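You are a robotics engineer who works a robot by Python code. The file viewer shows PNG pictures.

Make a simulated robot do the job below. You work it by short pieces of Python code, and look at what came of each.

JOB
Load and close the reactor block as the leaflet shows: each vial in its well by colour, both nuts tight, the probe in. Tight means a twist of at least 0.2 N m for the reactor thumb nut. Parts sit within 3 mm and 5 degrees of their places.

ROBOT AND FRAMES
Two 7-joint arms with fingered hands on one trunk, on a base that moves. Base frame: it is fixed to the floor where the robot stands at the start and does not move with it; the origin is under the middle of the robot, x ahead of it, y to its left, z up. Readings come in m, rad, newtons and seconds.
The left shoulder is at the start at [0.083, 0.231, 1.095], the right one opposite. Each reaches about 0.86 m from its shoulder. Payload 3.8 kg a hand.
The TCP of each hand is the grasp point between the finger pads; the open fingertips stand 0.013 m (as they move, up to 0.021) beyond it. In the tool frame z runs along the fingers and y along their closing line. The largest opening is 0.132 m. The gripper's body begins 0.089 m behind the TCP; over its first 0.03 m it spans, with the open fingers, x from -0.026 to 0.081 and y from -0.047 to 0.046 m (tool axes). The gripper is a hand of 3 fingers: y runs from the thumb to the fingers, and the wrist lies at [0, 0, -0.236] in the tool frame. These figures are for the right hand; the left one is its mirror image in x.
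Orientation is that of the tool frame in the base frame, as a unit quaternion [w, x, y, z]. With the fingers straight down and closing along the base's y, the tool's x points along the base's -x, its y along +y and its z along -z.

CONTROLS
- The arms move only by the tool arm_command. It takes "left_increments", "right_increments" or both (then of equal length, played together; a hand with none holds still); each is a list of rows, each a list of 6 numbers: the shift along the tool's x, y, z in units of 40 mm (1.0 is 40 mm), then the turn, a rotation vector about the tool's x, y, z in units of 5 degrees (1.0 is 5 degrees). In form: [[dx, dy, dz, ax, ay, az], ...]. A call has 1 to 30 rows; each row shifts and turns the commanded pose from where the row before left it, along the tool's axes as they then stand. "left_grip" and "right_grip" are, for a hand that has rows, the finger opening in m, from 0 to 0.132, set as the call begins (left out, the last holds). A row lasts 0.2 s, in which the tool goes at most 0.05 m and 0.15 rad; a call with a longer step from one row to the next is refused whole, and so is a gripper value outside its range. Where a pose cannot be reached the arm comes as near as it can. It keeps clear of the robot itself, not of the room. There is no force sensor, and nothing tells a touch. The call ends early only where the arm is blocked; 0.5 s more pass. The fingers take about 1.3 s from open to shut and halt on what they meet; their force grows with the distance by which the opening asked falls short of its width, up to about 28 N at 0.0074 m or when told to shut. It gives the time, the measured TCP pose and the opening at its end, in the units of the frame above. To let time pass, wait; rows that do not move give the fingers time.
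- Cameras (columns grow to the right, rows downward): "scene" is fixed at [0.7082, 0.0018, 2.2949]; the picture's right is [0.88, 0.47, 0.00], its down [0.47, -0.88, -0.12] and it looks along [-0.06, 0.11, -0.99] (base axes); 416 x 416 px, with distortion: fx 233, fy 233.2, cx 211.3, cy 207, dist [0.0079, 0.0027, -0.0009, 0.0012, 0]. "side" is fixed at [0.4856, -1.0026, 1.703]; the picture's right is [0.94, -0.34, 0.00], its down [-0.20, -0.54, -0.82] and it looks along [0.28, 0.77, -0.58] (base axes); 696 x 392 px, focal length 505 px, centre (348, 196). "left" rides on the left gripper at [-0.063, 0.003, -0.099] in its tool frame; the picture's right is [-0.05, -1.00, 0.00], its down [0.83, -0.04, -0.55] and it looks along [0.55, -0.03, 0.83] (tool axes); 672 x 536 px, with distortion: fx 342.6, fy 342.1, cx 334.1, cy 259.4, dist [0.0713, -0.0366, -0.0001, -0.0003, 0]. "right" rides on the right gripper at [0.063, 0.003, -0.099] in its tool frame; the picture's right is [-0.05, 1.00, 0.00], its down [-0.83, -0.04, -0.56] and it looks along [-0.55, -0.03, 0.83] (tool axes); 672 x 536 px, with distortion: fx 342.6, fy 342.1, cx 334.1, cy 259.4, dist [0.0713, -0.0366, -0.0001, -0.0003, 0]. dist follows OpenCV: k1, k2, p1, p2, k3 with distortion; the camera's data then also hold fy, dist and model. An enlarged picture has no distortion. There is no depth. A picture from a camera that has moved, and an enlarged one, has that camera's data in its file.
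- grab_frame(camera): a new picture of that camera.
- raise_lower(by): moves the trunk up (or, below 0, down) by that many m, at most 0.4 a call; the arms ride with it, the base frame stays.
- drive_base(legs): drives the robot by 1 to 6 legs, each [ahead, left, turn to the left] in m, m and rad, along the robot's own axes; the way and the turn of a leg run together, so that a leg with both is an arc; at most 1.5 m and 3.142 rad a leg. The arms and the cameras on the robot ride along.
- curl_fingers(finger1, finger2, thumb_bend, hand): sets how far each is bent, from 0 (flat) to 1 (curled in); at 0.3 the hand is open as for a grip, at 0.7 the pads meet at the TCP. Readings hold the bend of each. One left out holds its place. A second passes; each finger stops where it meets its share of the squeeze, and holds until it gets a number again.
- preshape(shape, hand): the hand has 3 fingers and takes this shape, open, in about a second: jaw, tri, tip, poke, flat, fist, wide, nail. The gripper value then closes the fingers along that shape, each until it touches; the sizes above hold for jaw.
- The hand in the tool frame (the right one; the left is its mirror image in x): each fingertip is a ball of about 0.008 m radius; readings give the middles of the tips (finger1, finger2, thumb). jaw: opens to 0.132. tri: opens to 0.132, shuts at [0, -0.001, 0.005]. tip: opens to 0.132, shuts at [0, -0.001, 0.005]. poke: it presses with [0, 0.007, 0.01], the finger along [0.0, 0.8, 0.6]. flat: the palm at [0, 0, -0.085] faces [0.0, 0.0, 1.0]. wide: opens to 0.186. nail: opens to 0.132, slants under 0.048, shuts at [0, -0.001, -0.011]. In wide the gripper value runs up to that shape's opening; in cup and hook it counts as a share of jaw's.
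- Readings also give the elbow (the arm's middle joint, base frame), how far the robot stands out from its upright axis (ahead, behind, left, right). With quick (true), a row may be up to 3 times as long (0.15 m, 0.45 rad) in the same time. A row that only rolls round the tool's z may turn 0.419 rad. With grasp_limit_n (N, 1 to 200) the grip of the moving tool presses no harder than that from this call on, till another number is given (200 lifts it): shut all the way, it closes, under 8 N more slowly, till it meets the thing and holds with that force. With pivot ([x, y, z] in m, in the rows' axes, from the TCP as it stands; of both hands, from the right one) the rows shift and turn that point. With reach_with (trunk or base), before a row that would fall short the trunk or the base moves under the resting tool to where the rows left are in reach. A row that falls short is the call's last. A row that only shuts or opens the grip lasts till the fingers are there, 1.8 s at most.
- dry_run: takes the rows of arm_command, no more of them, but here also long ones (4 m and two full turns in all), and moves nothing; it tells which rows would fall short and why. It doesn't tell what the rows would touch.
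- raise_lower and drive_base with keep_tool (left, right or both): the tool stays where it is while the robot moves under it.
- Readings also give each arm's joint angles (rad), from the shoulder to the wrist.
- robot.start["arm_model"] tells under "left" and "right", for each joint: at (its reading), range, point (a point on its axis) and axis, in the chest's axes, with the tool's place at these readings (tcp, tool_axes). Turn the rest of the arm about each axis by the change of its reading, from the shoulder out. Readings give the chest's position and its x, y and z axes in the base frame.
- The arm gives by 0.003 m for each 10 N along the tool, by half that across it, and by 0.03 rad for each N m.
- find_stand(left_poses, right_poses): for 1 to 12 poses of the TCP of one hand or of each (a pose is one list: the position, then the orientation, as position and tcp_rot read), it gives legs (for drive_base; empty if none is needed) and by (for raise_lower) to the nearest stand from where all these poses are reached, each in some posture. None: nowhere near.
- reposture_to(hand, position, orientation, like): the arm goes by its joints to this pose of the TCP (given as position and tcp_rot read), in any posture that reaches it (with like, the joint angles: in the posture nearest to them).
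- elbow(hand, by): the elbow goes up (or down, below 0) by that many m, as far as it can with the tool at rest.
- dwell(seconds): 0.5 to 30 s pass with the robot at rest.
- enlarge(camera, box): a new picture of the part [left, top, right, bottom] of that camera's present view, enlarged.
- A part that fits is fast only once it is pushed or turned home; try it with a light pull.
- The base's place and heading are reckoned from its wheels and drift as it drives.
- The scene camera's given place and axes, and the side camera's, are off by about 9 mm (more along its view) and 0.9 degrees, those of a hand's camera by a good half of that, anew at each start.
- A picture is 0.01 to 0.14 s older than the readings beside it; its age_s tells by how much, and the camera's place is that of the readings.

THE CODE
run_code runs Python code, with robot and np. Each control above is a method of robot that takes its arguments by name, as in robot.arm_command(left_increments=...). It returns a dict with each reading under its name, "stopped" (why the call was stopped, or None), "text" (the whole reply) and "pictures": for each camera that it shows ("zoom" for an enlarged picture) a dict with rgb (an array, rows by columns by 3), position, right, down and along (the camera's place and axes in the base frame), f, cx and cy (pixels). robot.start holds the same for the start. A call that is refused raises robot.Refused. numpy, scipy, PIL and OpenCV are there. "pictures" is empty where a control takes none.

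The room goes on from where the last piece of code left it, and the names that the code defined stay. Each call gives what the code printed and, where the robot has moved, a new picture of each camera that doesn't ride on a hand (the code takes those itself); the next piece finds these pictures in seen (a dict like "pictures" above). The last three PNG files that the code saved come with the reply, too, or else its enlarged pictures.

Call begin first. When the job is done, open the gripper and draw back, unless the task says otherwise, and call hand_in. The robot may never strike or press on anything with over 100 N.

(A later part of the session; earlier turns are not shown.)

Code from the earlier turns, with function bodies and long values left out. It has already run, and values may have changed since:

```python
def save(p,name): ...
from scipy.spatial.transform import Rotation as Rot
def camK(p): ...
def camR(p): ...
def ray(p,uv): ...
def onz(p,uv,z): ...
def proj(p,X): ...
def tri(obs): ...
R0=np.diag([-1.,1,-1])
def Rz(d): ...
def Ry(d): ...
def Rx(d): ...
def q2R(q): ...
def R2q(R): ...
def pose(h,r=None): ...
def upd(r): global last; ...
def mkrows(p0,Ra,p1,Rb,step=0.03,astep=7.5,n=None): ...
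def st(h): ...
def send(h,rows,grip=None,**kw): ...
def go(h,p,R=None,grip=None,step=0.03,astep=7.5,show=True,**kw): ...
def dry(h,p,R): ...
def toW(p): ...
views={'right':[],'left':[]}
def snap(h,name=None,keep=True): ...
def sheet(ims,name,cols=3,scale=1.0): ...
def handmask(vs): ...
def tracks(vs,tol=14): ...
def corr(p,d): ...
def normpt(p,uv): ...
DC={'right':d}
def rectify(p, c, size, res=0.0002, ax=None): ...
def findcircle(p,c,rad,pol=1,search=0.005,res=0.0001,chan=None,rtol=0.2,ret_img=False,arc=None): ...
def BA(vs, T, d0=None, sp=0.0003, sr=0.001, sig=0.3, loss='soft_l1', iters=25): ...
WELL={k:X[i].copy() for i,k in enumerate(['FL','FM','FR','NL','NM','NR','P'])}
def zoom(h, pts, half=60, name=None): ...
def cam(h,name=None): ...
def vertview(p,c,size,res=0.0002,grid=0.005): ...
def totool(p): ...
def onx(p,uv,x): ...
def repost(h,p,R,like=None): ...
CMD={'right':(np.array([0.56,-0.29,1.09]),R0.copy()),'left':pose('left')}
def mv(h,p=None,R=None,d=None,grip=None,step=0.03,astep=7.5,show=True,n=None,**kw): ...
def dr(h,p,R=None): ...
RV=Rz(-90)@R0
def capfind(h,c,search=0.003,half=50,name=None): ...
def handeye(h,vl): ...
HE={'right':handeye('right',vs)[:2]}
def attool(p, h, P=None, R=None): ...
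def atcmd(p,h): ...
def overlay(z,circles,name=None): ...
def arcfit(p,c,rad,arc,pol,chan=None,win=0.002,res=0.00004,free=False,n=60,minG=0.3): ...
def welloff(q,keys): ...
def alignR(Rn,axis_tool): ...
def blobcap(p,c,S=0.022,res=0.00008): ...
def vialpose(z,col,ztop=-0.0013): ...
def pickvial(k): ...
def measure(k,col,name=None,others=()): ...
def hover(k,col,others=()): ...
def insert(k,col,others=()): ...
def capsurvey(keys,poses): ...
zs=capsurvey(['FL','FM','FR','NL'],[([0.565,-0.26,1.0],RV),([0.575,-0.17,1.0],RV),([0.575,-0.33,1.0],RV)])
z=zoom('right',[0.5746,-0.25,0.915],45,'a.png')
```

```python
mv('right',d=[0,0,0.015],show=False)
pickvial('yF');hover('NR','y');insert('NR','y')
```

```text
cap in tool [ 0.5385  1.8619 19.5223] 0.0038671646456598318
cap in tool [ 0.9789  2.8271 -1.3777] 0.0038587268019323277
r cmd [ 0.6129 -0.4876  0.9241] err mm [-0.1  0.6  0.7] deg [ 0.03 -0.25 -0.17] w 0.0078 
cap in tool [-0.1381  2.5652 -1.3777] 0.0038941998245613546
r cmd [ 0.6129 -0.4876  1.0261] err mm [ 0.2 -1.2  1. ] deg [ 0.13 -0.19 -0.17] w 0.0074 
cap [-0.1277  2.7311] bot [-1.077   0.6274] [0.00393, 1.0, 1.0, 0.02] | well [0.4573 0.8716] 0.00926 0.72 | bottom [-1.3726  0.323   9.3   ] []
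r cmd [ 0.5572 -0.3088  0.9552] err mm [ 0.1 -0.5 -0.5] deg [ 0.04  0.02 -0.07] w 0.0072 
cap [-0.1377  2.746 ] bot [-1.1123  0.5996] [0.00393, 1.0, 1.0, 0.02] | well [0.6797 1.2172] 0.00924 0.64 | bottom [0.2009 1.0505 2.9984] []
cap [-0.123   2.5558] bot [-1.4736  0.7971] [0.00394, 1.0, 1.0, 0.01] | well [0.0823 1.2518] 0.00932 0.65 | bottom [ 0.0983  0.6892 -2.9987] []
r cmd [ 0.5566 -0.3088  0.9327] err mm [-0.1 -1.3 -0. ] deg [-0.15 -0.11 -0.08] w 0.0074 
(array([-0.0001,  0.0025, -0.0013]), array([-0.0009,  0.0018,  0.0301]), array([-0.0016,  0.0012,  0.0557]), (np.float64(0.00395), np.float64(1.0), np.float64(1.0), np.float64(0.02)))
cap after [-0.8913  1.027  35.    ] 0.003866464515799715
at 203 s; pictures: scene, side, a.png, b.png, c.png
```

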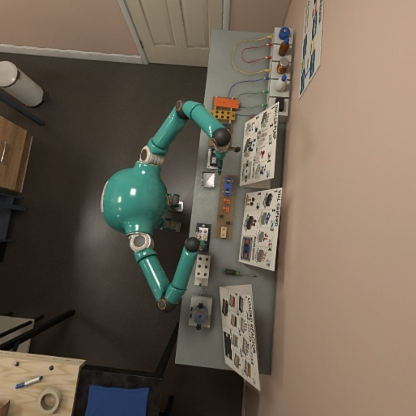

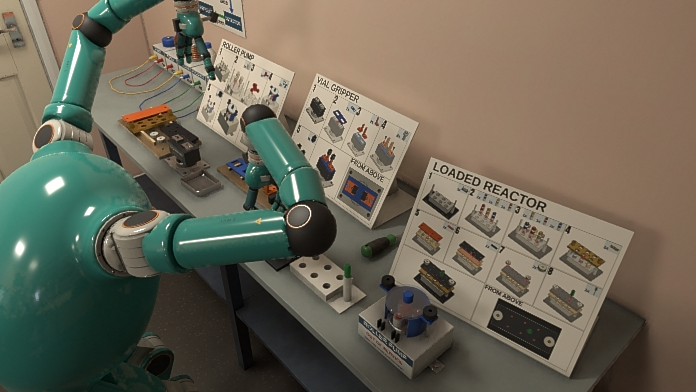

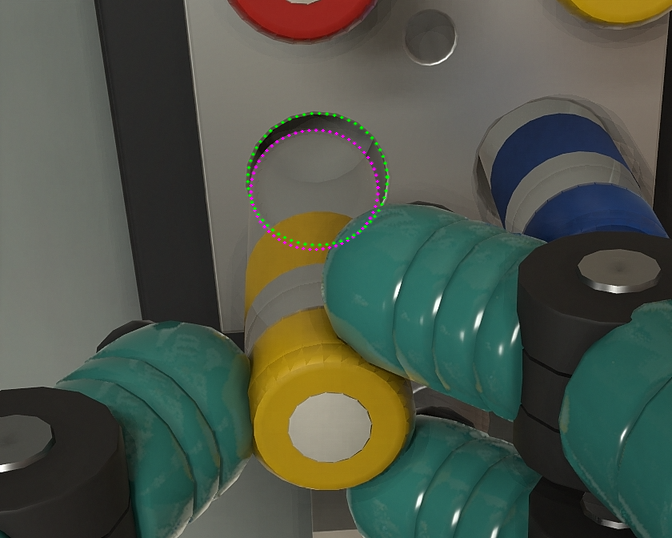

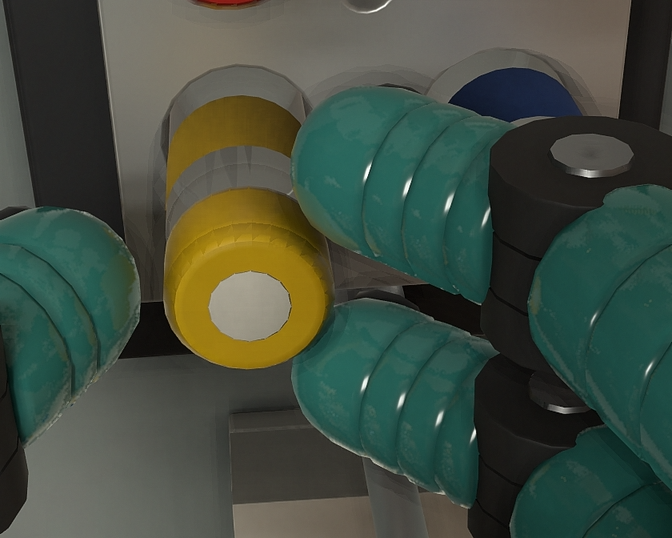

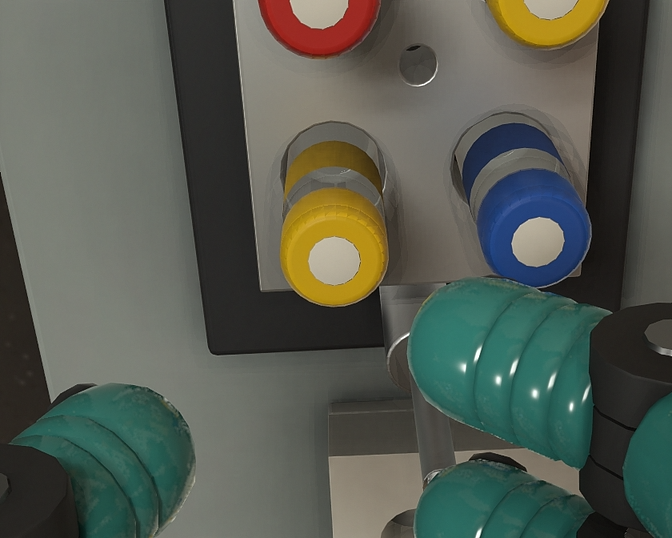

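```python
mv('right',[0.58,-0.30,1.04],show=False)
upd(robot.preshape(shape='jaw',hand='right'))
SV=[]
for p,R in [([0.60,-0.274,1.04],R0),([0.61,-0.20,1.03],R0),([0.61,-0.35,1.03],R0),([0.565,-0.274,1.03],R0),([0.64,-0.274,1.05],R0)]:
    mv('right',p,R,grip=0.132)
    SV.append(zoom('right',[0.5746,-0.274,0.925],150));SV[-1]['cmd']=CMD['right']
sheet(SV[:4],'a.png',2)
mv('right',[0.60,-0.53,1.10],Rz(-20)@Ry(-20)@R0)
p=cam('right','b.png')
```

```text
r cmd [ 0.6   -0.274  1.04 ] err mm [-1.3  0.2  0.5] deg [-0.11  0.02  0.03] w 0.1311 
r cmd [ 0.61 -0.2   1.03] err mm [-0.4 -0.9 -1.1] deg [-0.2   0.16 -0.33] w 0.1311 
r cmd [ 0.61 -0.35  1.03] err mm [-1.3 -1.1 -0.8] deg [-0.09  0.13 -0.2 ] w 0.1311 
r cmd [ 0.565 -0.274  1.03 ] err mm [-1.7  1.7 -0.7] deg [-0.2   0.16 -0.09] w 0.1311 
r cmd [ 0.64  -0.274  1.05 ] err mm [-1.8  0.2  0.1] deg [-0.07  0.25 -0.2 ] w 0.1311 
r cmd [ 0.6  -0.53  1.1 ] err mm [-1.2 -0.6 -0.2] deg [0.18 0.01 0.01] w 0.1311
at 215 s; pictures: scene, side, a.png, b.png
```

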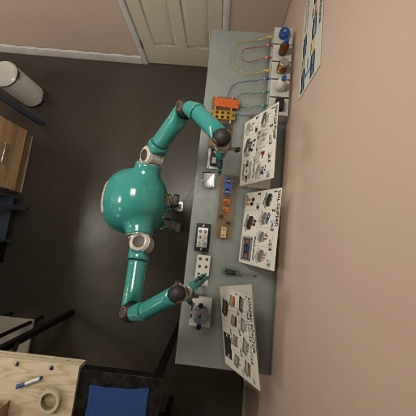

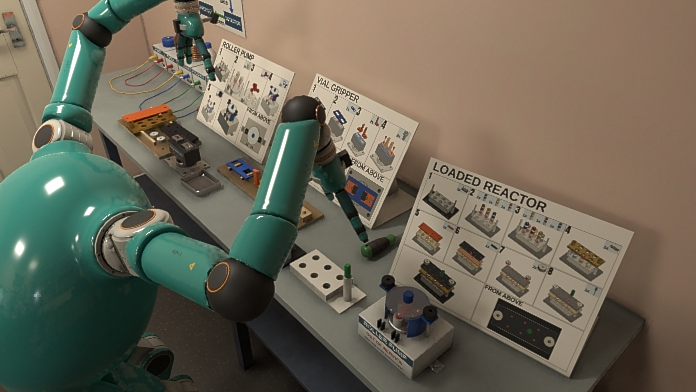

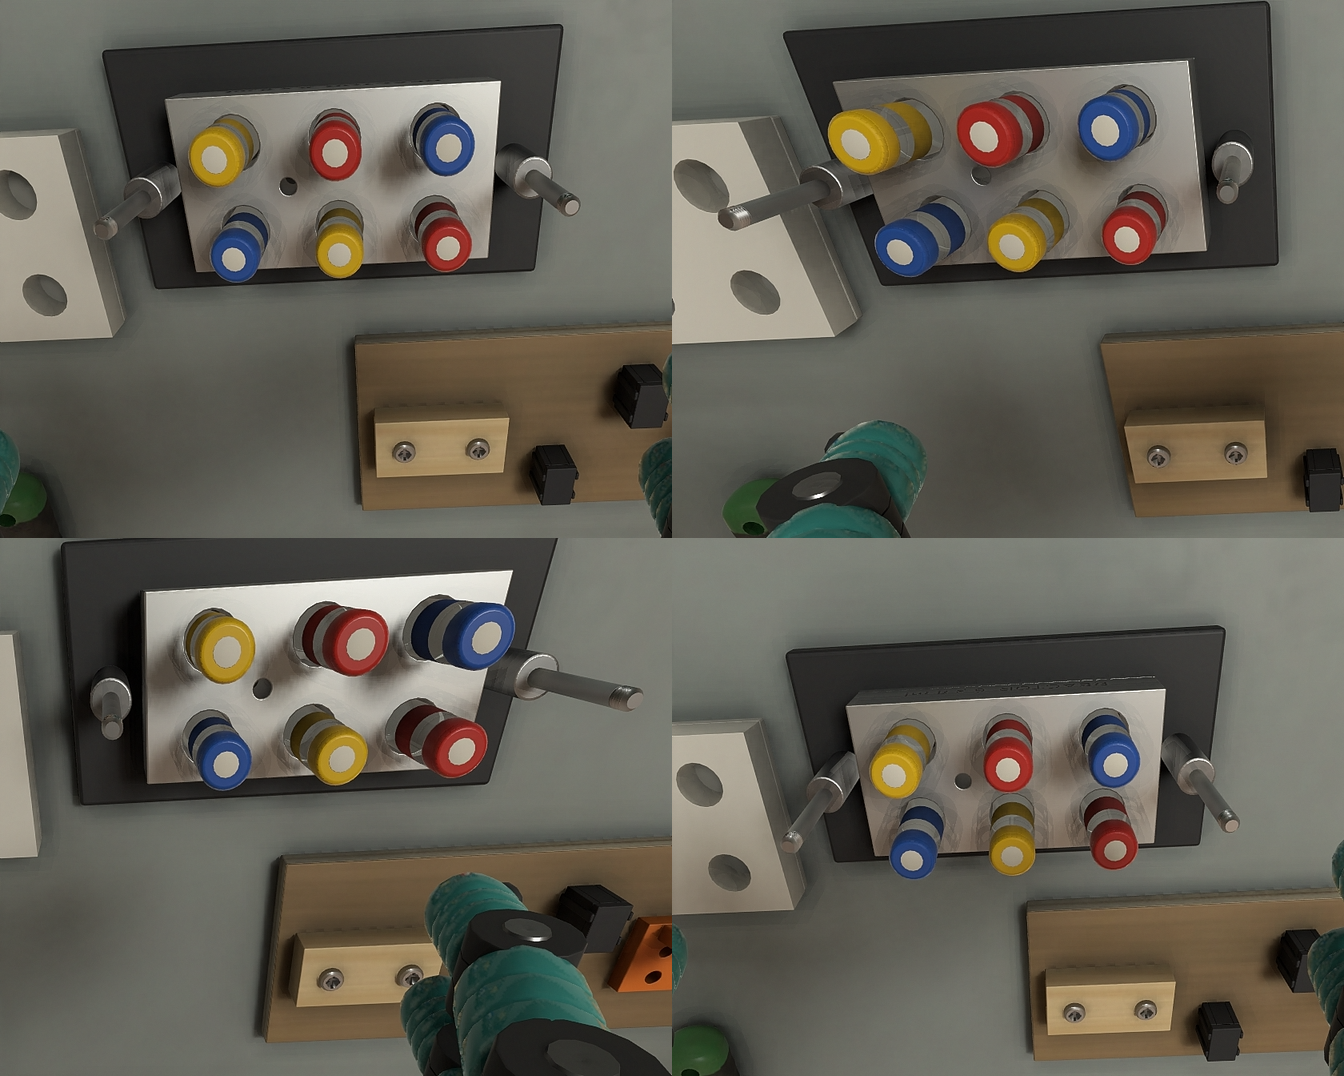

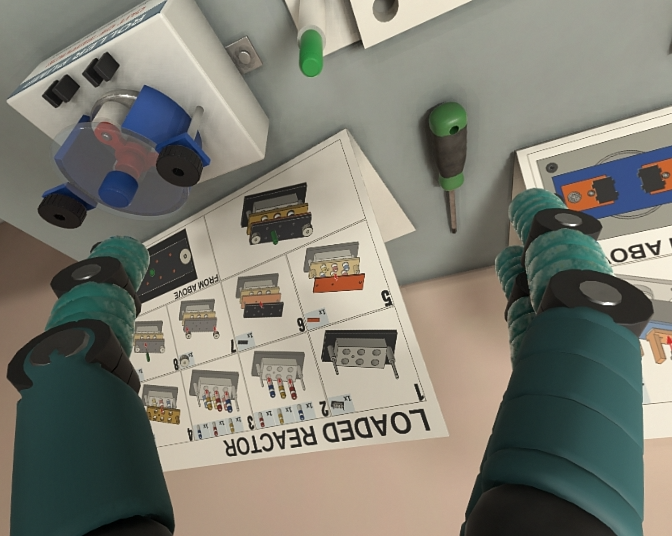

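```python
def zbox(h,box,name=None,rot=False):
    z=toW(robot.enlarge(camera=h,box=box)['pictures']['zoom']);z=corr(z,DC.get(h,np.zeros(6)))
    if h in CMD: z['tcp']=pose(h)
    if name: save(z['rgb'][::-1,::-1].copy() if rot else z,name)
    return z
a=zbox('right',[225,170,375,290]);b=zbox('right',[130,265,290,393]);c=zbox('right',[270,300,420,420]);d_=zbox('right',[135,345,275,455])
sheet([x['rgb'][::-1,::-1].copy() for x in(a,b,c,d_)],'a.png',2)
a=zbox('side',[465,255,605,365]);b=zbox('side',[405,215,500,305])
sheet([a,b],'b.png',2)
PL=[(0,(572,207)),(1,(1226-672,196)),(2,(636,703-538)),(3,(1231-672,826-538))]
PR=[(0,(104,230)),(1,(728-672,221)),(2,(112,731-538)),(3,(790-672,845-538))]
for n,l in(('L',PL),('R',PR)):
    print(n,tri([(SV[i],uv) for i,uv in l]),tri([(attool(SV[i],'right',*SV[i]['cmd']),uv) for i,uv in l]))
print('P',tri([(SV[i],uv) for i,uv in [(0,(288,186)),(2,(262,688-538)),(3,(963-672,781-538))]]))
for k in ['FL','FM','FR','NL','NM','NR']:
    o=[]
    for s in SV:
        b=blobcap(s,WELL[k]+[0,0,0.036])
        if b:o.append((s,proj(s,b[0])))
    X,e=tri(o);print(k,((X-WELL[k])*1000).round(2),len(o))
```

```text
L (array([ 0.5746, -0.2044,  0.9531]), [0.0010056085462353834, 0.0006569240699078698, 0.0004221131223378371, 0.00044268239127544717]) (array([ 0.5759, -0.2034,  0.9526]), [0.0008580542007254627, 0.0008137635823452345, 9.174648049990133e-05, 0.0003057361195494508])
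R (array([ 0.5751, -0.3438,  0.9507]), [0.000996470386528962, 0.0004100965277269357, 0.0004894284240462574, 0.0001288108698668192]) (array([ 0.5766, -0.3432,  0.9504]), [0.0011207945371092304, 0.0007091272505356819, 0.0003144730152504199, 0.00013485798224713828])
P (array([ 0.5743, -0.2921,  0.899 ]), [0.0006414830280124291, 0.00027759535926024357, 0.00039744005597019017])
FL [-0.34  0.07 38.39] 5
FM [ 0.07  0.08 38.13] 5
FR [-0.09  0.8  38.02] 5
NL [ 0.19 -0.69 37.62] 4
NM [-0.07  0.65 37.44] 4
NR [-0.02 -0.6  37.22] 4
at 215 s; pictures: a.png, b.png
```

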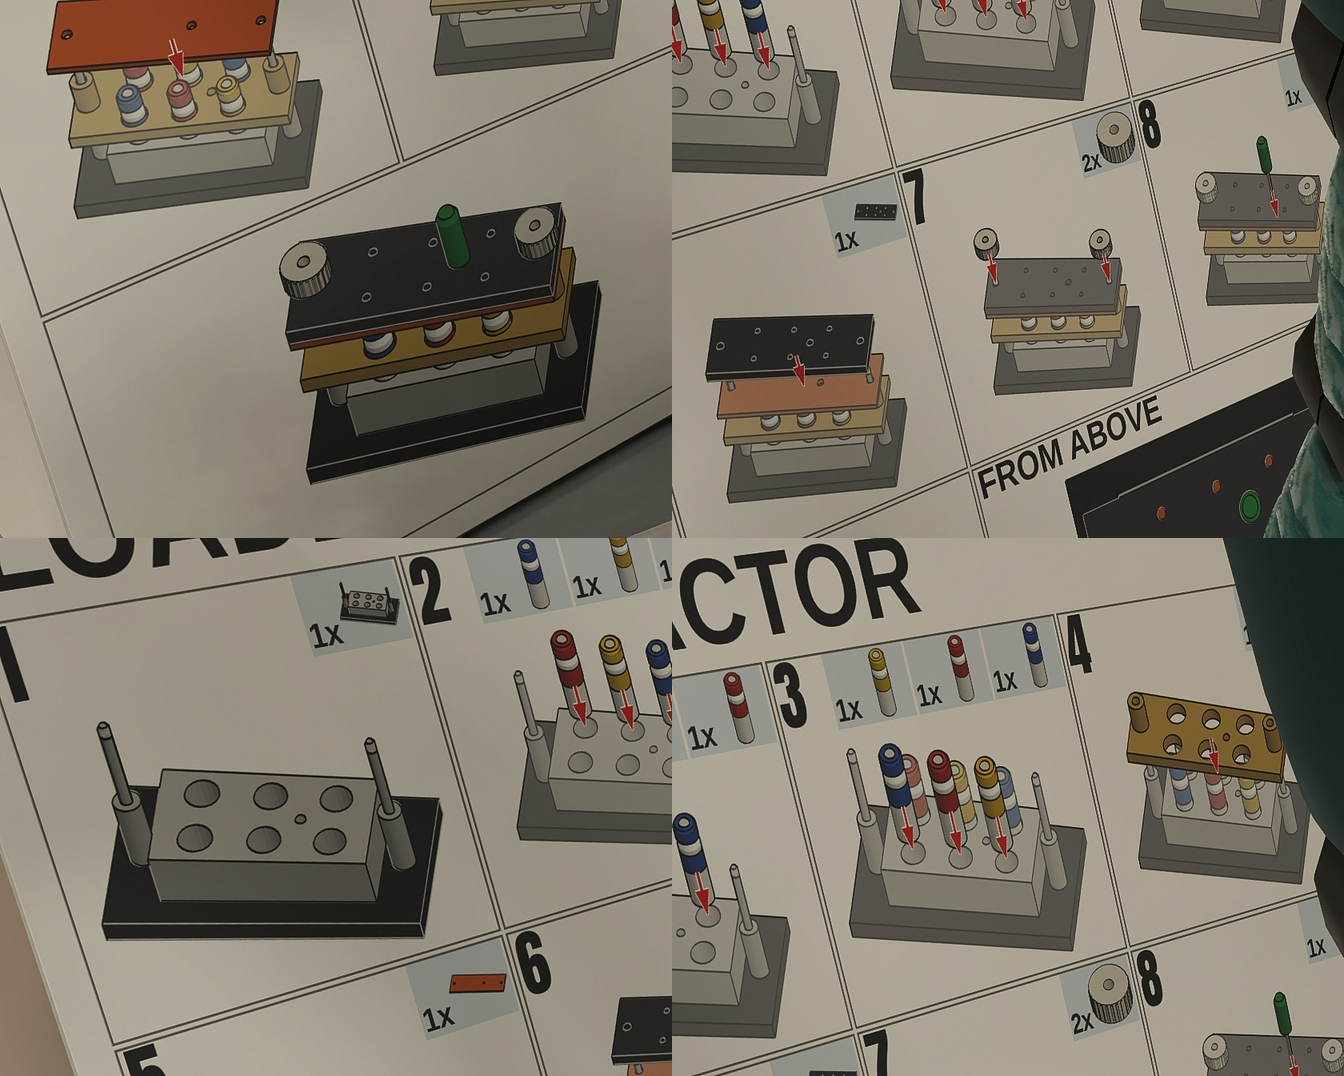

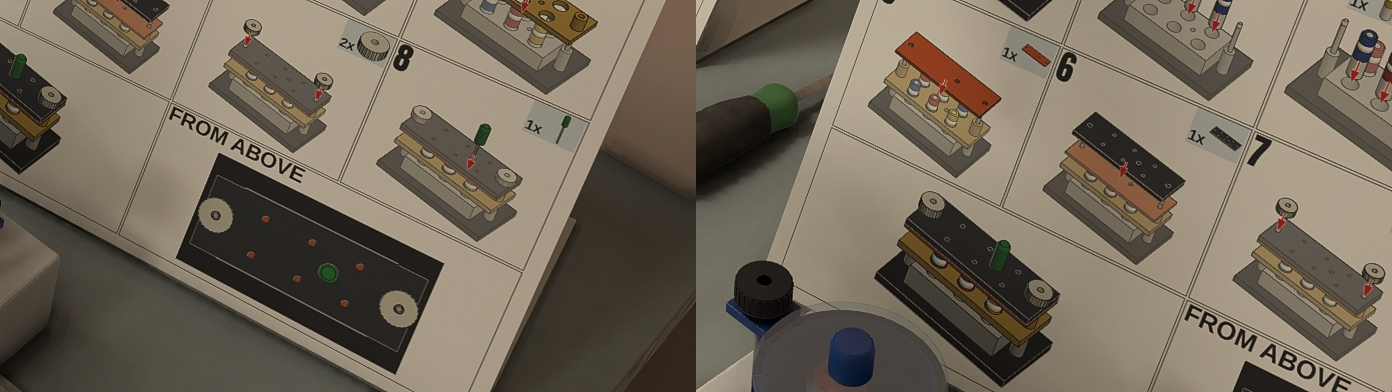

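```python
POST={'L':np.array([0.5746,-0.2040,0.952]),'R':np.array([0.5748,-0.3440,0.952])}
mv('right',[0.58,-0.50,1.10],R0)
CMD['left']=pose('left')
print(dr('left',[0.60,0.44,1.10],R0))
mv('left',[0.60,0.44,1.12],R0);st('left')
p=snap('left','a.png')
mv('left',[0.62,0.42,1.10],Rz(-90)@R0);st('left')
p=snap('left','b.png')
mv('left',[0.62,0.46,1.08],Rz(-180)@R0);st('left')
p=snap('left','c.png')
```

```text
r cmd [ 0.58 -0.5   1.1 ] err mm [ 1.  -1.2  1.2] deg [-0.04 -0.22 -0.2 ] w 0.1311 
left hand would fall short: row 5, 6, 7 (row 5: joint 1, 6 at its end (1 is at the shoulder); short by 0.013 m and 0.0 rad; another posture of the arm reaches the last pose; with reach_with the robot looks for a place from which the rows are in reach)
left fingertips at the last pose, as now bent (base frame): [[0.369, 0.708, 1.095], [0.347, 0.699, 1.095], [0.415, 0.566, 1.096]]
l cmd [0.6  0.44 1.12] err mm [  20.8 -151.9   33.4] deg [-0.11  0.02 -0.09] w 0.1319 ['left hand out of reach, approached as far as the arm can: row 6 (row 6: joint 1, 6 at its end (1 is at the shoulder); short by 0.008 m and 0.0 rad)']
t: 218.2
left_position: [0.4647, 0.5025, 1.1534]
left_tcp_rot: [0.0, -0.193, 0.981, -0.001]
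left_grip_width: 0.1319
left_shape: jaw
left_bend: [0.3, 0.3, 0.3]
left_fingertips: [[-0.0123, 0.0738, 0.0049], [0.0127, 0.0744, 0.0052], [0.0004, -0.0753, 0.0035]]
left_joint angles: [2.939, 1.635, -1.904, 1.55, -1.082, 2.019, -1.059]
left_elbow: [0.2047, 0.5082, 1.2477]
left hand out of reach, approached as far as the arm can: row 6 (row 6: joint 1, 6 at its end (1 is at the shoulder); short by 0.008 m and 0.0 rad)
right_position: [0.7267, -0.242, 1.1006]
right_tcp_rot: [-0.001, -0.193, 0.981, -0.002]
right_grip_width: 0.1311
right_shape: jaw
right_bend: [0.3, 0.3, 0.31]
right_fingertips: [[0.0123, 0.0733, 0.0049], [-0.0119, 0.0742, 0.0048], [0.0002, -0.0755, 0.004]]
right_joint angles: [2.611, 1.84, -1.55, 1.829, 2.028, -2.014, -0.958]
right_elbow: [0.5623, -0.449, 1.1992]
left joints allow a turn about the tool's z of: [1.92, -4.014]
trunk travel left (down, up): [-0.375, 0.107]
robot x, y, heading: [0.2126, -0.0202, 0.393]
stands out: [0.519, 0.28, 0.567, 0.599]
chest position: [0.2502, -0.0057, 1.0753]
chest axes: [[0.826, 0.3384, -0.4509], [-0.379, 0.9254, 0.0002], [0.4173, 0.1707, 0.8926]]
Traceback (most recent call last):
  File "code42", line 6, in <module>
    mv('left',[0.60,0.44,1.12],R0);st('left')
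    ~~^^^^^^^^^^^^^^^^^^^^^^^^^^^^
  File "code18", line 14, in mv
    print(r['text']);CMD[h]=pose(h);raise RuntimeError('move did not finish')
                                    ^^^^^^^^^^^^^^^^^^^^^^^^^^^^^^^^^^^^^^^^^
RuntimeError: move did not finish
at 218 s; pictures: scene, side
```

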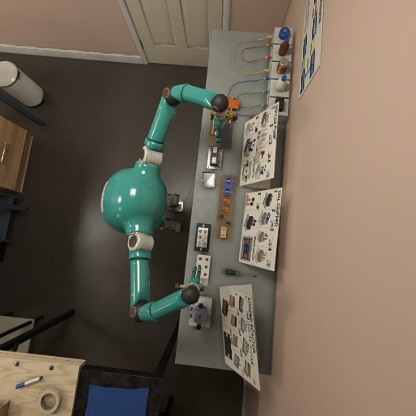

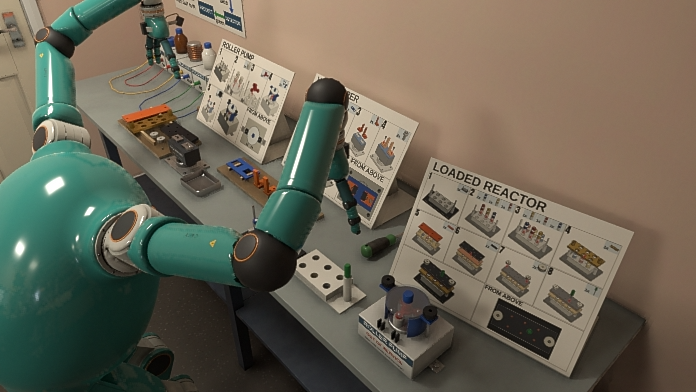

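```python
_mv=mv
def mv(h,p=None,R=None,d=None,check=True,**kw):
    p0,Ra=CMD[h];p1=p0.copy() if p is None else np.array(p,float)
    if d is not None: p1=p1+np.array(d,float)
    Rb=Ra if R is None else R
    if check and (np.linalg.norm(p1-p0)>0.02 or np.linalg.norm(Rot.from_matrix(Ra.T@Rb).as_rotvec())>0.1):
        t=dr(h,p1,Rb)
        if not t.startswith('every row'): raise RuntimeError('dry run: '+t)
    return _mv(h,p1,Rb,**kw)
CMD['left']=(pose('left')[0],R0.copy())
print(dr('left',[0.61,0.28,1.06]))
mv('left',[0.61,0.28,1.06]);st('left')
for p in ([0.60,0.42,1.03],[0.62,0.50,1.0],[0.65,0.56,0.95],[0.65,0.56,0.89],[0.575,-0.274,1.0]):
    print(p,dr('left',p)[:260])
p=snap('left','a.png')
```

```text
every row is in reach
left fingertips at the last pose, as now bent (base frame): [[0.442, 0.565, 1.056], [0.419, 0.556, 1.056], [0.487, 0.422, 1.057]]
l cmd [0.61 0.28 1.06] err mm [2. 0. 2.] deg [ 0.    0.   -0.09] w 0.1319 
left p [0.612 0.28  1.062] yaw,pitch,roll [-0.09  0.   -0.  ] w 0.1319 q [2.632, 1.785, -1.723, 1.848, -1.145, 1.848, -0.955] t 219.5
[0.6, 0.42, 1.03] every row is in reach
left fingertips at the last pose, as now bent (base frame): [[0.379, 0.691, 1.026], [0.357, 0.681, 1.026], [0.425, 0.548, 1.027]]
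[0.62, 0.5, 1.0] every row is in reach
left fingertips at the last pose, as now bent (base frame): [[0.367, 0.772, 0.996], [0.345, 0.763, 0.996], [0.413, 0.63, 0.997]]
[0.65, 0.56, 0.95] every row is in reach
left fingertips at the last pose, as now bent (base frame): [[0.372, 0.839, 0.946], [0.35, 0.83, 0.946], [0.418, 0.697, 0.947]]
[0.65, 0.56, 0.89] every row is in reach
left fingertips at the last pose, as now bent (base frame): [[0.372, 0.839, 0.886], [0.35, 0.83, 0.886], [0.418, 0.697, 0.887]]
[0.575, -0.274, 1.0] every row is in reach
left fingertips at the last pose, as now bent (base frame): [[0.621, 0.039, 0.996], [0.599, 0.03, 0.996], [0.666, -0.103, 0.998]]
at 219 s; pictures: scene, side, a.png
```

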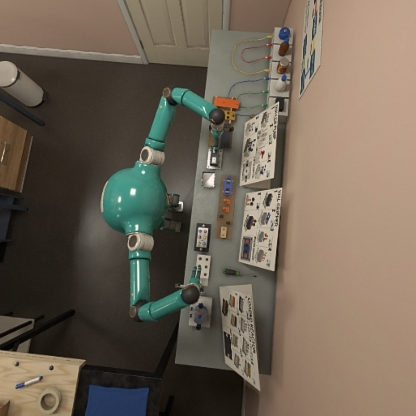

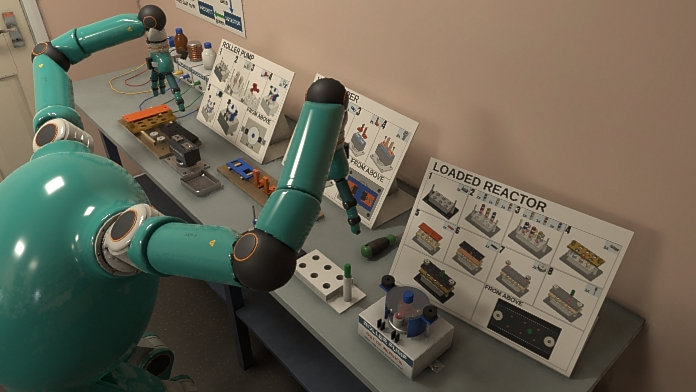

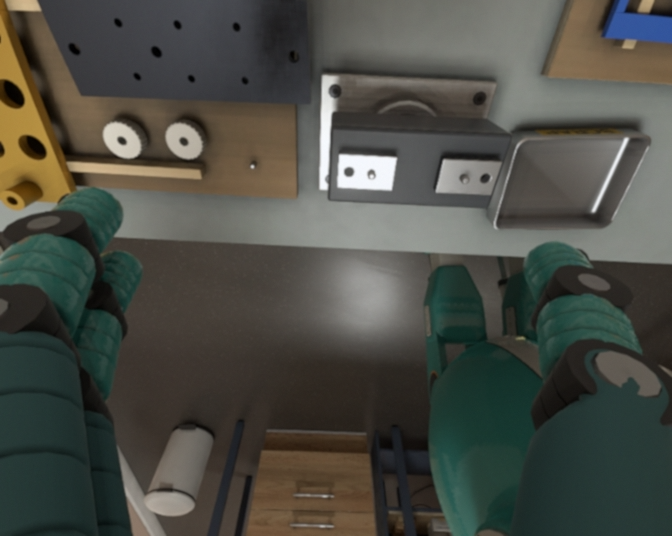

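```python
views['left']=[]
PL=[([0.67,0.42,1.04],0,0,0),([0.67,0.50,1.02],0,0,0),([0.65,0.45,1.03],0,12,0),([0.68,0.43,1.03],0,-10,0),([0.66,0.46,1.04],0,0,15),([0.66,0.42,1.04],0,0,-15),
    ([0.66,0.41,1.04],30,0,0),([0.65,0.46,1.03],-45,0,0),([0.63,0.44,1.03],-90,0,0),([0.61,0.46,1.03],-135,0,0),([0.60,0.44,1.03],-175,0,0),([0.60,0.50,1.01],-175,0,0)]
for p,y,pi,ro in PL:
    R=Rz(y)@Ry(pi)@Rx(ro)@R0
    try: mv('left',p,R);mv('left',n=1,show=False)
    except RuntimeError as ex: print('skip',p,y,pi,ro,str(ex)[:150]);continue
    v=snap('left');v['cmd']=CMD['left']
st('left')
vl=views['left'];sheet(vl[:6],'a.png',3,0.7);sheet(vl[6:],'b.png',3,0.7)
```

```text
l cmd [0.67 0.42 1.04] err mm [ 1.6 -0.8  1.5] deg [-0.22  0.04  0.03] w 0.1319 
l cmd [0.67 0.5  1.02] err mm [ 2.6 -0.3  1.7] deg [-0.22  0.04  0.03] w 0.1319 
l cmd [0.65 0.45 1.03] err mm [0.7 0.5 1.5] deg [ 0.24 -0.12  0.  ] w 0.1319 
l cmd [0.68 0.43 1.03] err mm [1.6 0.9 2.5] deg [0.14 0.03 0.02] w 0.1319 
l cmd [0.66 0.46 1.04] err mm [ 2.1 -0.2  2. ] deg [-0.31 -0.35  0.16] w 0.1319 
l cmd [0.66 0.42 1.04] err mm [1.  0.3 0.6] deg [-0.   -0.08 -0.01] w 0.1319 
l cmd [0.66 0.41 1.04] err mm [1.4 0.8 0.5] deg [0.   0.   0.22] w 0.1319 
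l cmd [0.65 0.46 1.03] err mm [2.6 0.6 1. ] deg [ 0.   -0.41 -0.19] w 0.1319 
l cmd [0.63 0.44 1.03] err mm [ 1.  -2.1 -0.1] deg [ 0.16 -0.44  0.34] w 0.1319 
skip [0.61, 0.46, 1.03] -135 0 0 dry run: left hand would fall short: row 1, 2, 3, 4, 5, 6 (row 1: joint 6, 7 at its end (1 is at the shoulder); short by 0.006 m and 0.14 rad; another
skip [0.6, 0.44, 1.03] -175 0 0 dry run: left hand would fall short: row 1, 2, 3, 4, 5, 6, 7, 8, 9, 10 (row 1: joint 6, 7 at its end (1 is at the shoulder); short by 0.003 m and 0.15
skip [0.6, 0.5, 1.01] -175 0 0 dry run: left hand would fall short: row 1, 2, 3, 4, 5, 6, 7, 8, 9, 10 (row 1: joint 6, 7 at its end (1 is at the shoulder); short by 0.009 m and 0.15
left p [0.6309 0.4379 1.0297] yaw,pitch,roll [-89.6   -0.44   0.16] w 0.1319 q [1.134, 1.766, -0.202, 1.421, -1.443, 2.009, -3.012] t 236.6
at 237 s; pictures: scene, side, a.png, b.png
```

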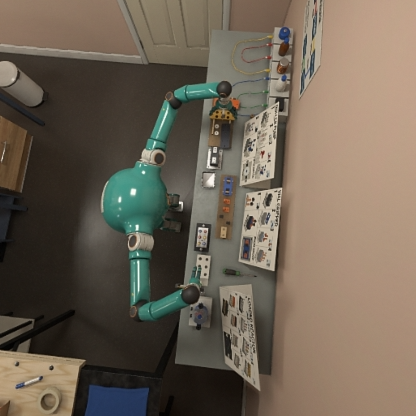

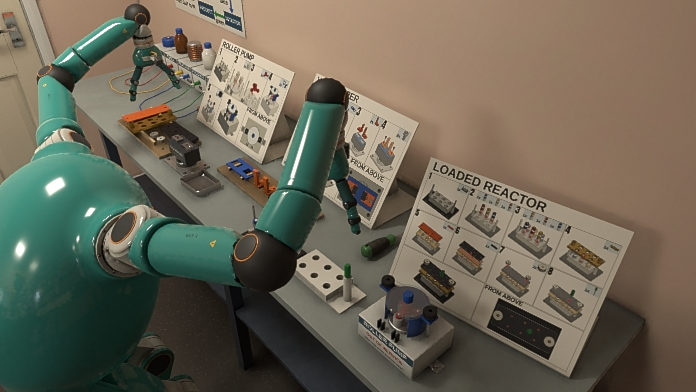

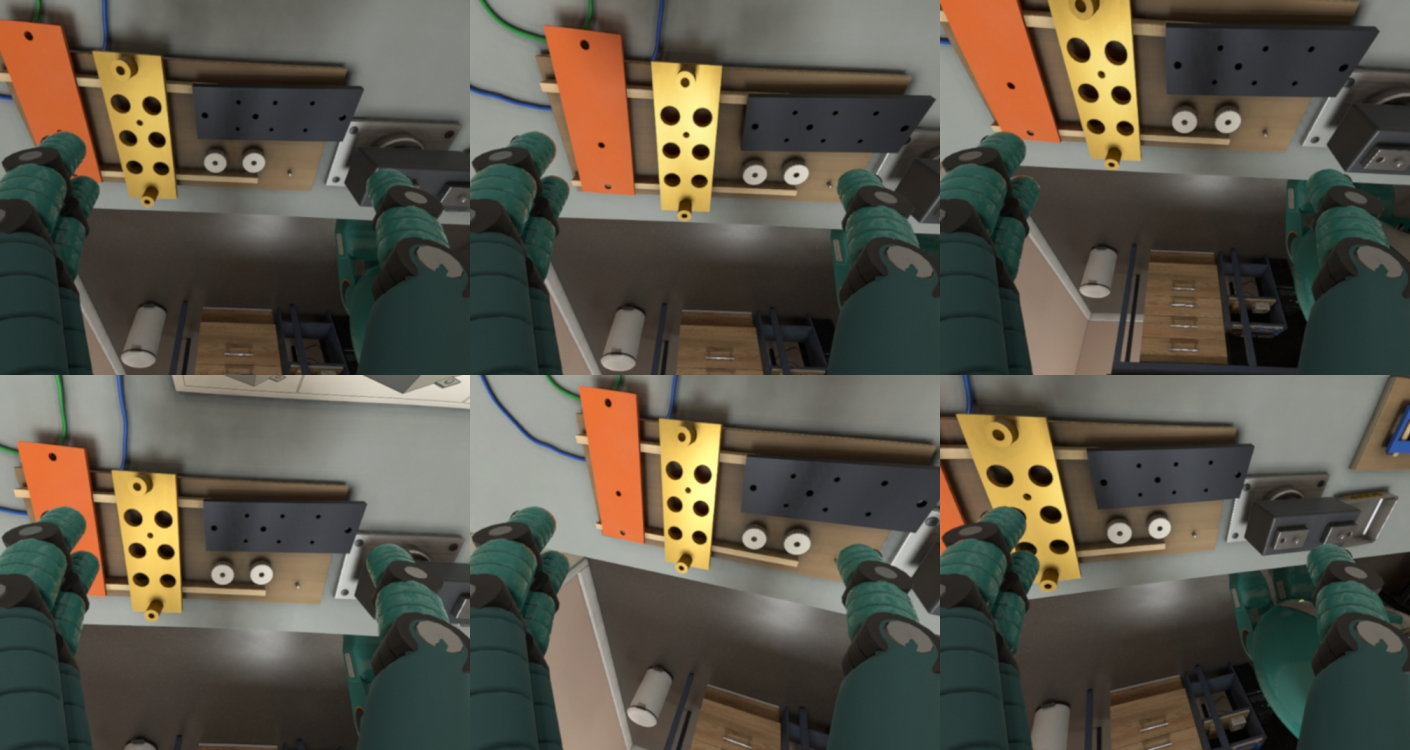

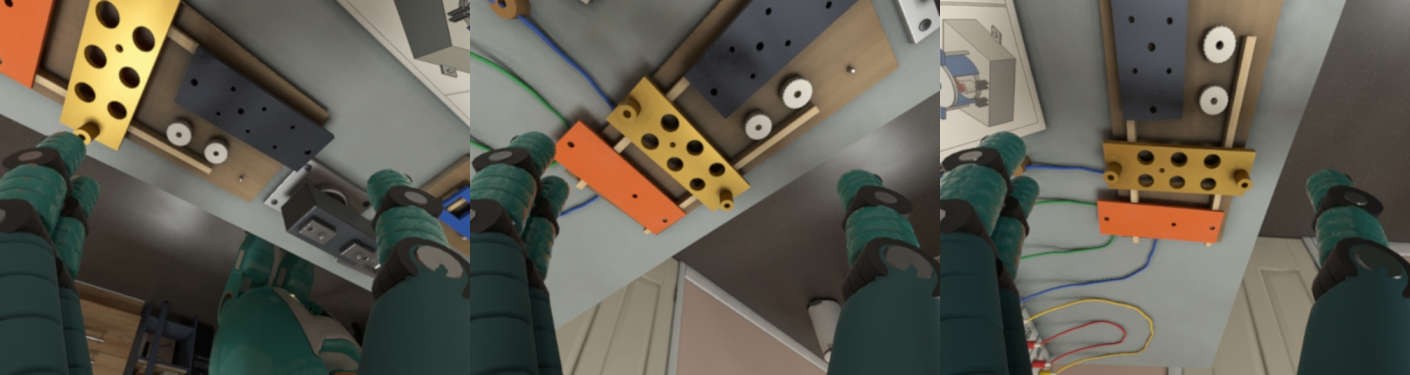

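```python
mv('left',[0.63,0.44,1.03],R0);st('left')
PL=[([0.63,0.40,1.03],60,0,0),([0.62,0.43,1.03],90,0,0),([0.61,0.45,1.03],135,0,0),([0.59,0.42,1.03],175,0,0),([0.60,0.50,1.01],175,0,0)]
for p,y,pi,ro in PL:
    R=Rz(y)@Ry(pi)@Rx(ro)@R0
    try: mv('left',p,R);mv('left',n=1,show=False)
    except RuntimeError as ex: print('skip',p,y,pi,ro,str(ex)[:150]);continue
    v=snap('left');v['cmd']=CMD['left'];st('left')
vl=views['left'];sheet(vl[9:],'b.png',3,0.7)
z=zbox('left',[170,0,560,310],'a.png')
```

```text
l cmd [0.63 0.44 1.03] err mm [ 1.6 -0.1  1.3] deg [-0.07 -0.34  0.39] w 0.1319 
left p [0.6316 0.4399 1.0313] yaw,pitch,roll [ 0.39 -0.34 -0.07] w 0.1319 q [1.269, 1.817, -0.41, 1.415, -1.384, 1.951, -1.463] t 239.4
l cmd [0.63 0.4  1.03] err mm [ 0.9 -0.7  1.8] deg [ 0.11 -0.33  0.11] w 0.1319 
left p [0.631  0.3995 1.0317] yaw,pitch,roll [59.95 -0.25 -0.03] w 0.1319 q [1.293, 1.808, -0.408, 1.541, -1.346, 1.948, -0.278] t 241.5
l cmd [0.62 0.43 1.03] err mm [2.5 0.5 1. ] deg [ 0.03 -0.25  0.08] w 0.1319 
left p [0.6224 0.4306 1.0311] yaw,pitch,roll [90.24 -0.25  0.03] w 0.1319 q [1.236, 1.883, -0.431, 1.485, -1.309, 1.895, 0.136] t 243.1
l cmd [0.61 0.45 1.03] err mm [1.8 0.4 2. ] deg [ 0.13 -0.22  0.17] w 0.1319 
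left p [0.612  0.4504 1.0319] yaw,pitch,roll [135.17  -0.22   0.13] w 0.1319 q [1.178, 1.951, -0.454, 1.456, -1.264, 1.843, 0.841] t 245.1
l cmd [0.59 0.42 1.03] err mm [ 1.5 -1.3  0.3] deg [ 0.17 -0.28  0.03] w 0.1319 
left p [0.5918 0.4189 1.0304] yaw,pitch,roll [175.02  -0.28   0.17] w 0.1319 q [1.171, 2.084, -0.532, 1.623, -1.127, 1.728, 1.607] t 247.2
l cmd [0.6  0.5  1.01] err mm [ 1.2 -0.1  0.6] deg [-0.03 -0.11 -0.21] w 0.1319 
left p [0.6012 0.4994 1.0108] yaw,pitch,roll [175.02  -0.14   0.08] w 0.1319 q [1.122, 2.009, -0.572, 1.346, -1.218, 1.733, 1.354] t 248.5
at 249 s; pictures: scene, side, b.png, a.png
```

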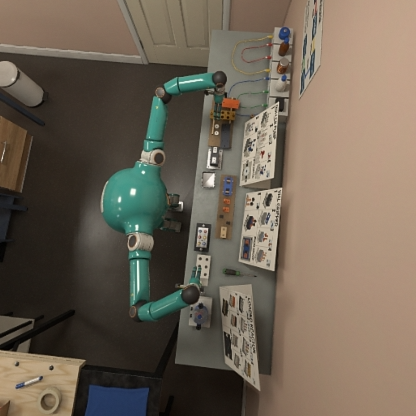

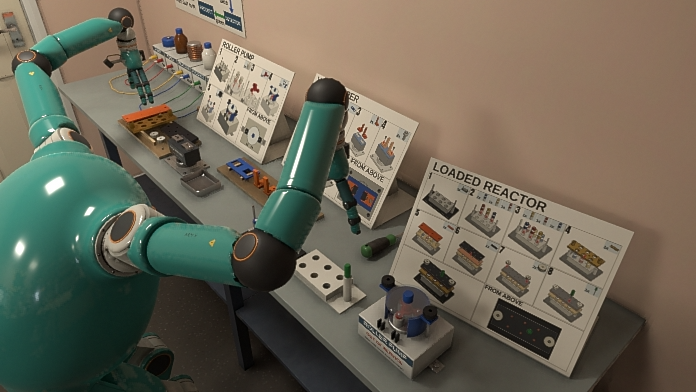

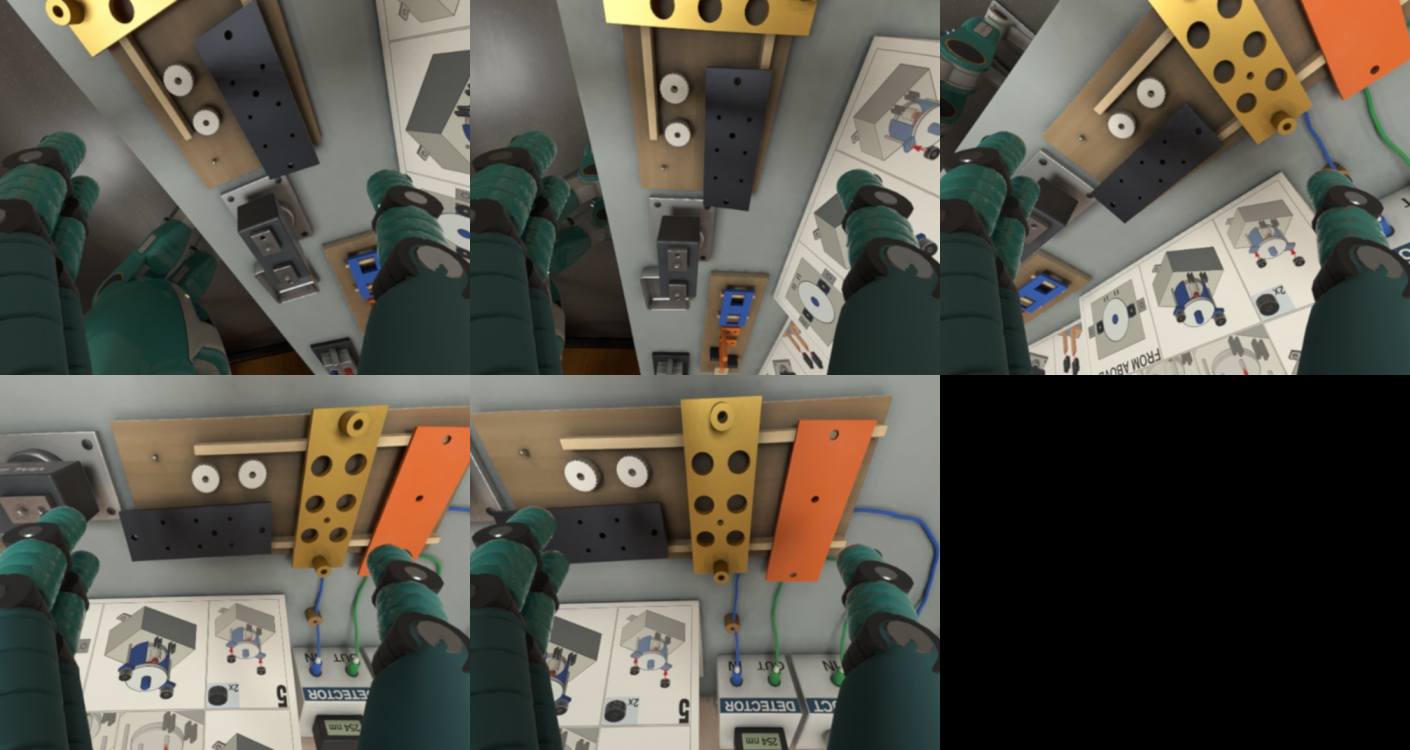

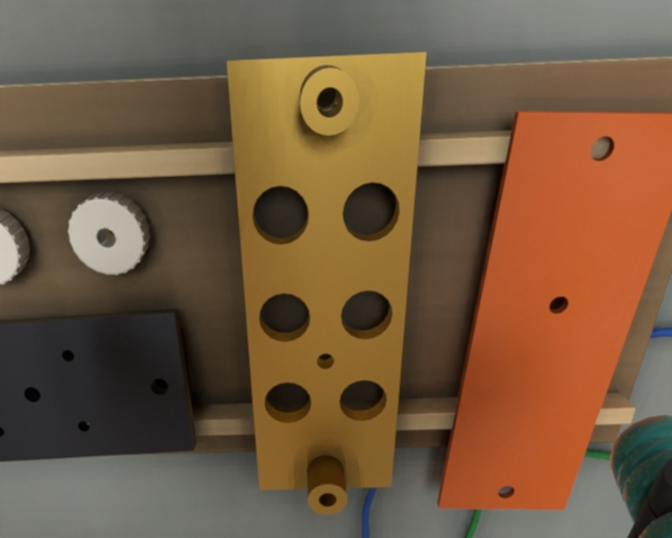

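```python
def S7(i,x,y):  # sheet coords -> pixel
    j=i if i<6 else (i-6 if i<9 else i-9)
    return (vl[i],((x-470*(j%3))/0.7,(y-375*(j//3))/0.7))
feat={'g1':([(1,671,116),(13,703,539)],0.0095),'g2':([(1,703,117),(13,736,538)],0.0095),'g3':([(1,671,151),(13,703,504)],0.0095),'g4':([(1,701,152),(13,737,503)],0.0095),'g5':([(1,672,180),(13,703,463)],0.0095),'g6':([(1,699,181),(13,738,461)],0.0095),
 'gp':([(1,686,135),(13,720,522)],0.003),'gbF':([(1,684,82),(13,721,577)],0.0033),'gbN':([(1,684,216),(13,722,416)],0.0033),
 'mF':([(1,584,45),(13,793,575)],0.0035),'mP':([(1,601,145),(13,815,499)],0.003),'mN':([(1,608,187),(13,834,434)],0.0035),
 'lL':([(1,756,127),(10,737,81)],0.0033),'lP':([(1,809,127),(10,732,135)],0.003),'lR':([(1,905,128),(10,727,198)],0.0033),
 'n1':([(1,755,172),(13,632,472)],0.003),'n2':([(1,796,173),(13,581,476)],0.003)}
# the two views look from opposite sides: swap the pairs that mirror
for a,b in (('g1','g2'),('g3','g4'),('g5','g6')):
    feat[a][0][1],feat[b][0][1]=feat[b][0][1],feat[a][0][1]
F0={}
for k,(o,rad) in feat.items():
    X,e=tri([S7(*a) for a in o]);F0[k]=X;print(k,X,np.round(e,4))
```

```text
g1 [0.6578 0.5294 0.9004] [0.0003 0.0003]
g2 [0.6581 0.498  0.8996] [0.0018 0.0018]
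g3 [0.6215 0.5296 0.9002] [0.0011 0.0011]
g4 [0.6215 0.4988 0.8995] [0.0012 0.0012]
g5 [0.5858 0.5291 0.8999] [0.0014 0.0014]
g6 [0.5861 0.4998 0.9002] [0.0009 0.0009]
gp [0.6397 0.5143 0.9004] [0.0012 0.0012]
gbF [0.6918 0.5148 0.9192] [0.0016 0.0016]
gbN [0.5524 0.5143 0.921 ] [0.0013 0.0013]
mF [0.7099 0.596  0.897 ] [0.0015 0.0015]
mP [0.6225 0.6003 0.8964] [0.0011 0.0011]
mN [0.5703 0.6025 0.8963] [0.0008 0.0008]
lL [0.6512 0.4495 0.9004] [0.0009 0.0009]
lP [0.653  0.3985 0.8994] [0.0003 0.0003]
lR [0.6569 0.3157 0.9024] [0.0033 0.0033]
n1 [0.5942 0.4369 0.8892] [0.0008 0.0008]
n2 [0.5961 0.392  0.8909] [0.0004 0.0004]
at 249 s; pictures: none, as the robot has not moved
```

```python
dl=np.zeros(6);keys=list(feat);XF=dict(F0)
for rnd,srch in enumerate((0.004,0.002)):
    TL=[];ks=[]
    for k in keys:
        t=[];rs=[]
        for i,v in enumerate(vl):
            c=corr(v,dl);uv=proj(c,XF[k])
            if not(10<uv[0]<662 and 10<uv[1]<526) or handmask(vl[:1])[int(uv[1]),671-int(uv[0])]==0: continue
            f=findcircle(c,XF[k],feat[k][1],search=srch,res=0.00015,rtol=0.25 if feat[k][1]<0.005 else 0.12)
            if f and f['inl']>0.75 and abs(f['r']-feat[k][1])<0.0007: t.append((i,f['uv']));rs.append(f['r'])
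        if len(t)>=3: TL.append(t);ks.append(k)
        if rnd: print(k,len(t),np.round(np.mean(rs)*1000,2) if rs else None,end='; ')
    dl,e,X,res,ti=BA(vl,TL,dl,sp=0.0006,sr=0.0015,sig=0.4);print(dl,np.median(res),np.percentile(res,90))
    for k,x in zip(ks,X): XF[k]=x
for k in keys: print(k,XF[k],k in ks)
print(e*1000)
DC['left']=dl;HE['left']=handeye('left',vl)[:2];print(handeye('left',vl))
```

```text
sd [0.4333 0.9776 1.3236 1.5303 2.2966 3.089 ]
[ 0.0017 -0.0044  0.0039 -0.0082 -0.0034 -0.0073] 0.08258597293238093 0.16115653576513855
g1 12 9.05; g2 12 9.03; g3 11 9.0; g4 11 8.99; g5 10 8.94; g6 11 8.94; gp 12 2.95; gbF 10 3.31; gbN 10 3.18; mF 7 3.27; mP 7 2.9; mN 3 3.24; lL 13 3.08; lP 14 2.85; lR 3 2.94; n1 14 3.01; n2 14 2.95; sd [0.431  0.9719 1.3195 1.5093 2.2873 3.0809]
[ 0.0017 -0.0044  0.0038 -0.0081 -0.0034 -0.0073] 0.0827791808366272 0.16750562411897094
g1 [0.6583 0.5298 0.896 ] True
g2 [0.6584 0.4999 0.896 ] True
g3 [0.6224 0.5297 0.896 ] True
g4 [0.6225 0.4997 0.8961] True
g5 [0.5866 0.5295 0.8961] True
g6 [0.5867 0.4996 0.8962] True
gp [0.6404 0.5148 0.896 ] True
gbF [0.6922 0.515  0.9159] True
gbN [0.5528 0.5144 0.9161] True
mF [0.7097 0.5966 0.8919] True
mP [0.6221 0.6003 0.8919] True
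mN [0.5703 0.6027 0.8915] True
lL [0.6513 0.4489 0.8928] True
lP [0.6533 0.3971 0.8931] True
lR [0.6567 0.3098 0.8942] True
n1 [0.5939 0.438  0.8891] True
n2 [0.5966 0.3927 0.8891] True
[[-0.1474  0.2652  1.0884 -0.9882 -1.2775  0.2332]
 [ 0.1385 -0.1301 -0.5684  0.6101  0.1585  0.4078]
 [ 0.1227  0.2204  0.3825 -0.2227 -0.4732  0.2002]
 [-0.0243 -0.297  -0.5757  0.3358  0.4891  0.4146]
 [ 0.2575  0.3161 -0.4447  0.3893 -0.044  -0.2201]
 [-0.4548  0.0478 -0.0673 -0.2202  0.2924 -0.7854]
 [-0.1928  0.5725 -0.5452  0.7076 -0.0608 -1.0279]
 [ 0.3118 -0.3673  0.5083  0.3201 -0.0692  0.4281]
 [-0.4113 -0.3428 -0.3614  0.4029  1.0191 -0.3613]
 [ 0.3022 -0.0833 -0.3178  0.2808  0.7747 -0.1836]
 [-0.3199 -0.5532 -0.1837 -0.6691 -0.4134 -0.2834]
 [ 0.2516  0.2372 -0.3388 -0.013   0.3136  0.009 ]
 [ 0.4185 -0.562   0.3199 -0.7929 -1.0026  0.5034]
 [-0.2523  0.6766  1.104  -0.3231  0.2159  0.501 ]]
(array([-0.064 ,  0.0018, -0.0936]), array([[-0.0556,  0.8257,  0.5613],
       [-0.9984, -0.05  , -0.0254],
       [ 0.0071, -0.5618,  0.8272]]), array([0.001 , 0.0009, 0.0008]))
at 249 s; pictures: none, as the robot has not moved
```

```python
RL=Rz(90)@R0
mv('right',[0.58,-0.58,1.08],R0,grip=0.03)
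mv('left',[0.60,0.40,1.05],Rz(135)@R0)
mv('left',[0.60,0.10,1.05],RL);st('left')
mv('left',[0.575,-0.22,1.04],RL);st('left')
LS=[]
for p in ([0.575,-0.22,1.01],[0.575,-0.26,0.99],[0.535,-0.25,1.0],[0.615,-0.25,1.0],[0.575,-0.18,0.99]):
    mv('left',p,RL);mv('left',n=1,show=False)
    z=zoom('left',[0.5746,-0.262,0.93],150);z['cmd']=CMD['left'];LS.append(z)
st('left')
sheet(LS,'a.png',3,1.0)
```

```text
Traceback (most recent call last):
  File "code48", line 3, in <module>
    mv('right',[0.58,-0.58,1.08],R0,grip=0.03)
    ~~^^^^^^^^^^^^^^^^^^^^^^^^^^^^^^^^^^^^^^^^
  File "code43", line 9, in mv
    if not t.startswith('every row'): raise RuntimeError('dry run: '+t)
                                      ^^^^^^^^^^^^^^^^^^^^^^^^^^^^^^^^^
RuntimeError: dry run: right hand would fall short: row 2 (row 2: joint 1, 6 at its end (1 is at the shoulder); short by 0.031 m and 0.0 rad; another posture of the arm reaches the last pose; with reach_with the robot looks for a place from which the rows are in reach)
right fingertips at the last pose, as now bent (base frame): [[0.717, -0.253, 1.076], [0.739, -0.243, 1.076], [0.785, -0.386, 1.077]]
at 249 s; pictures: scene, side
```

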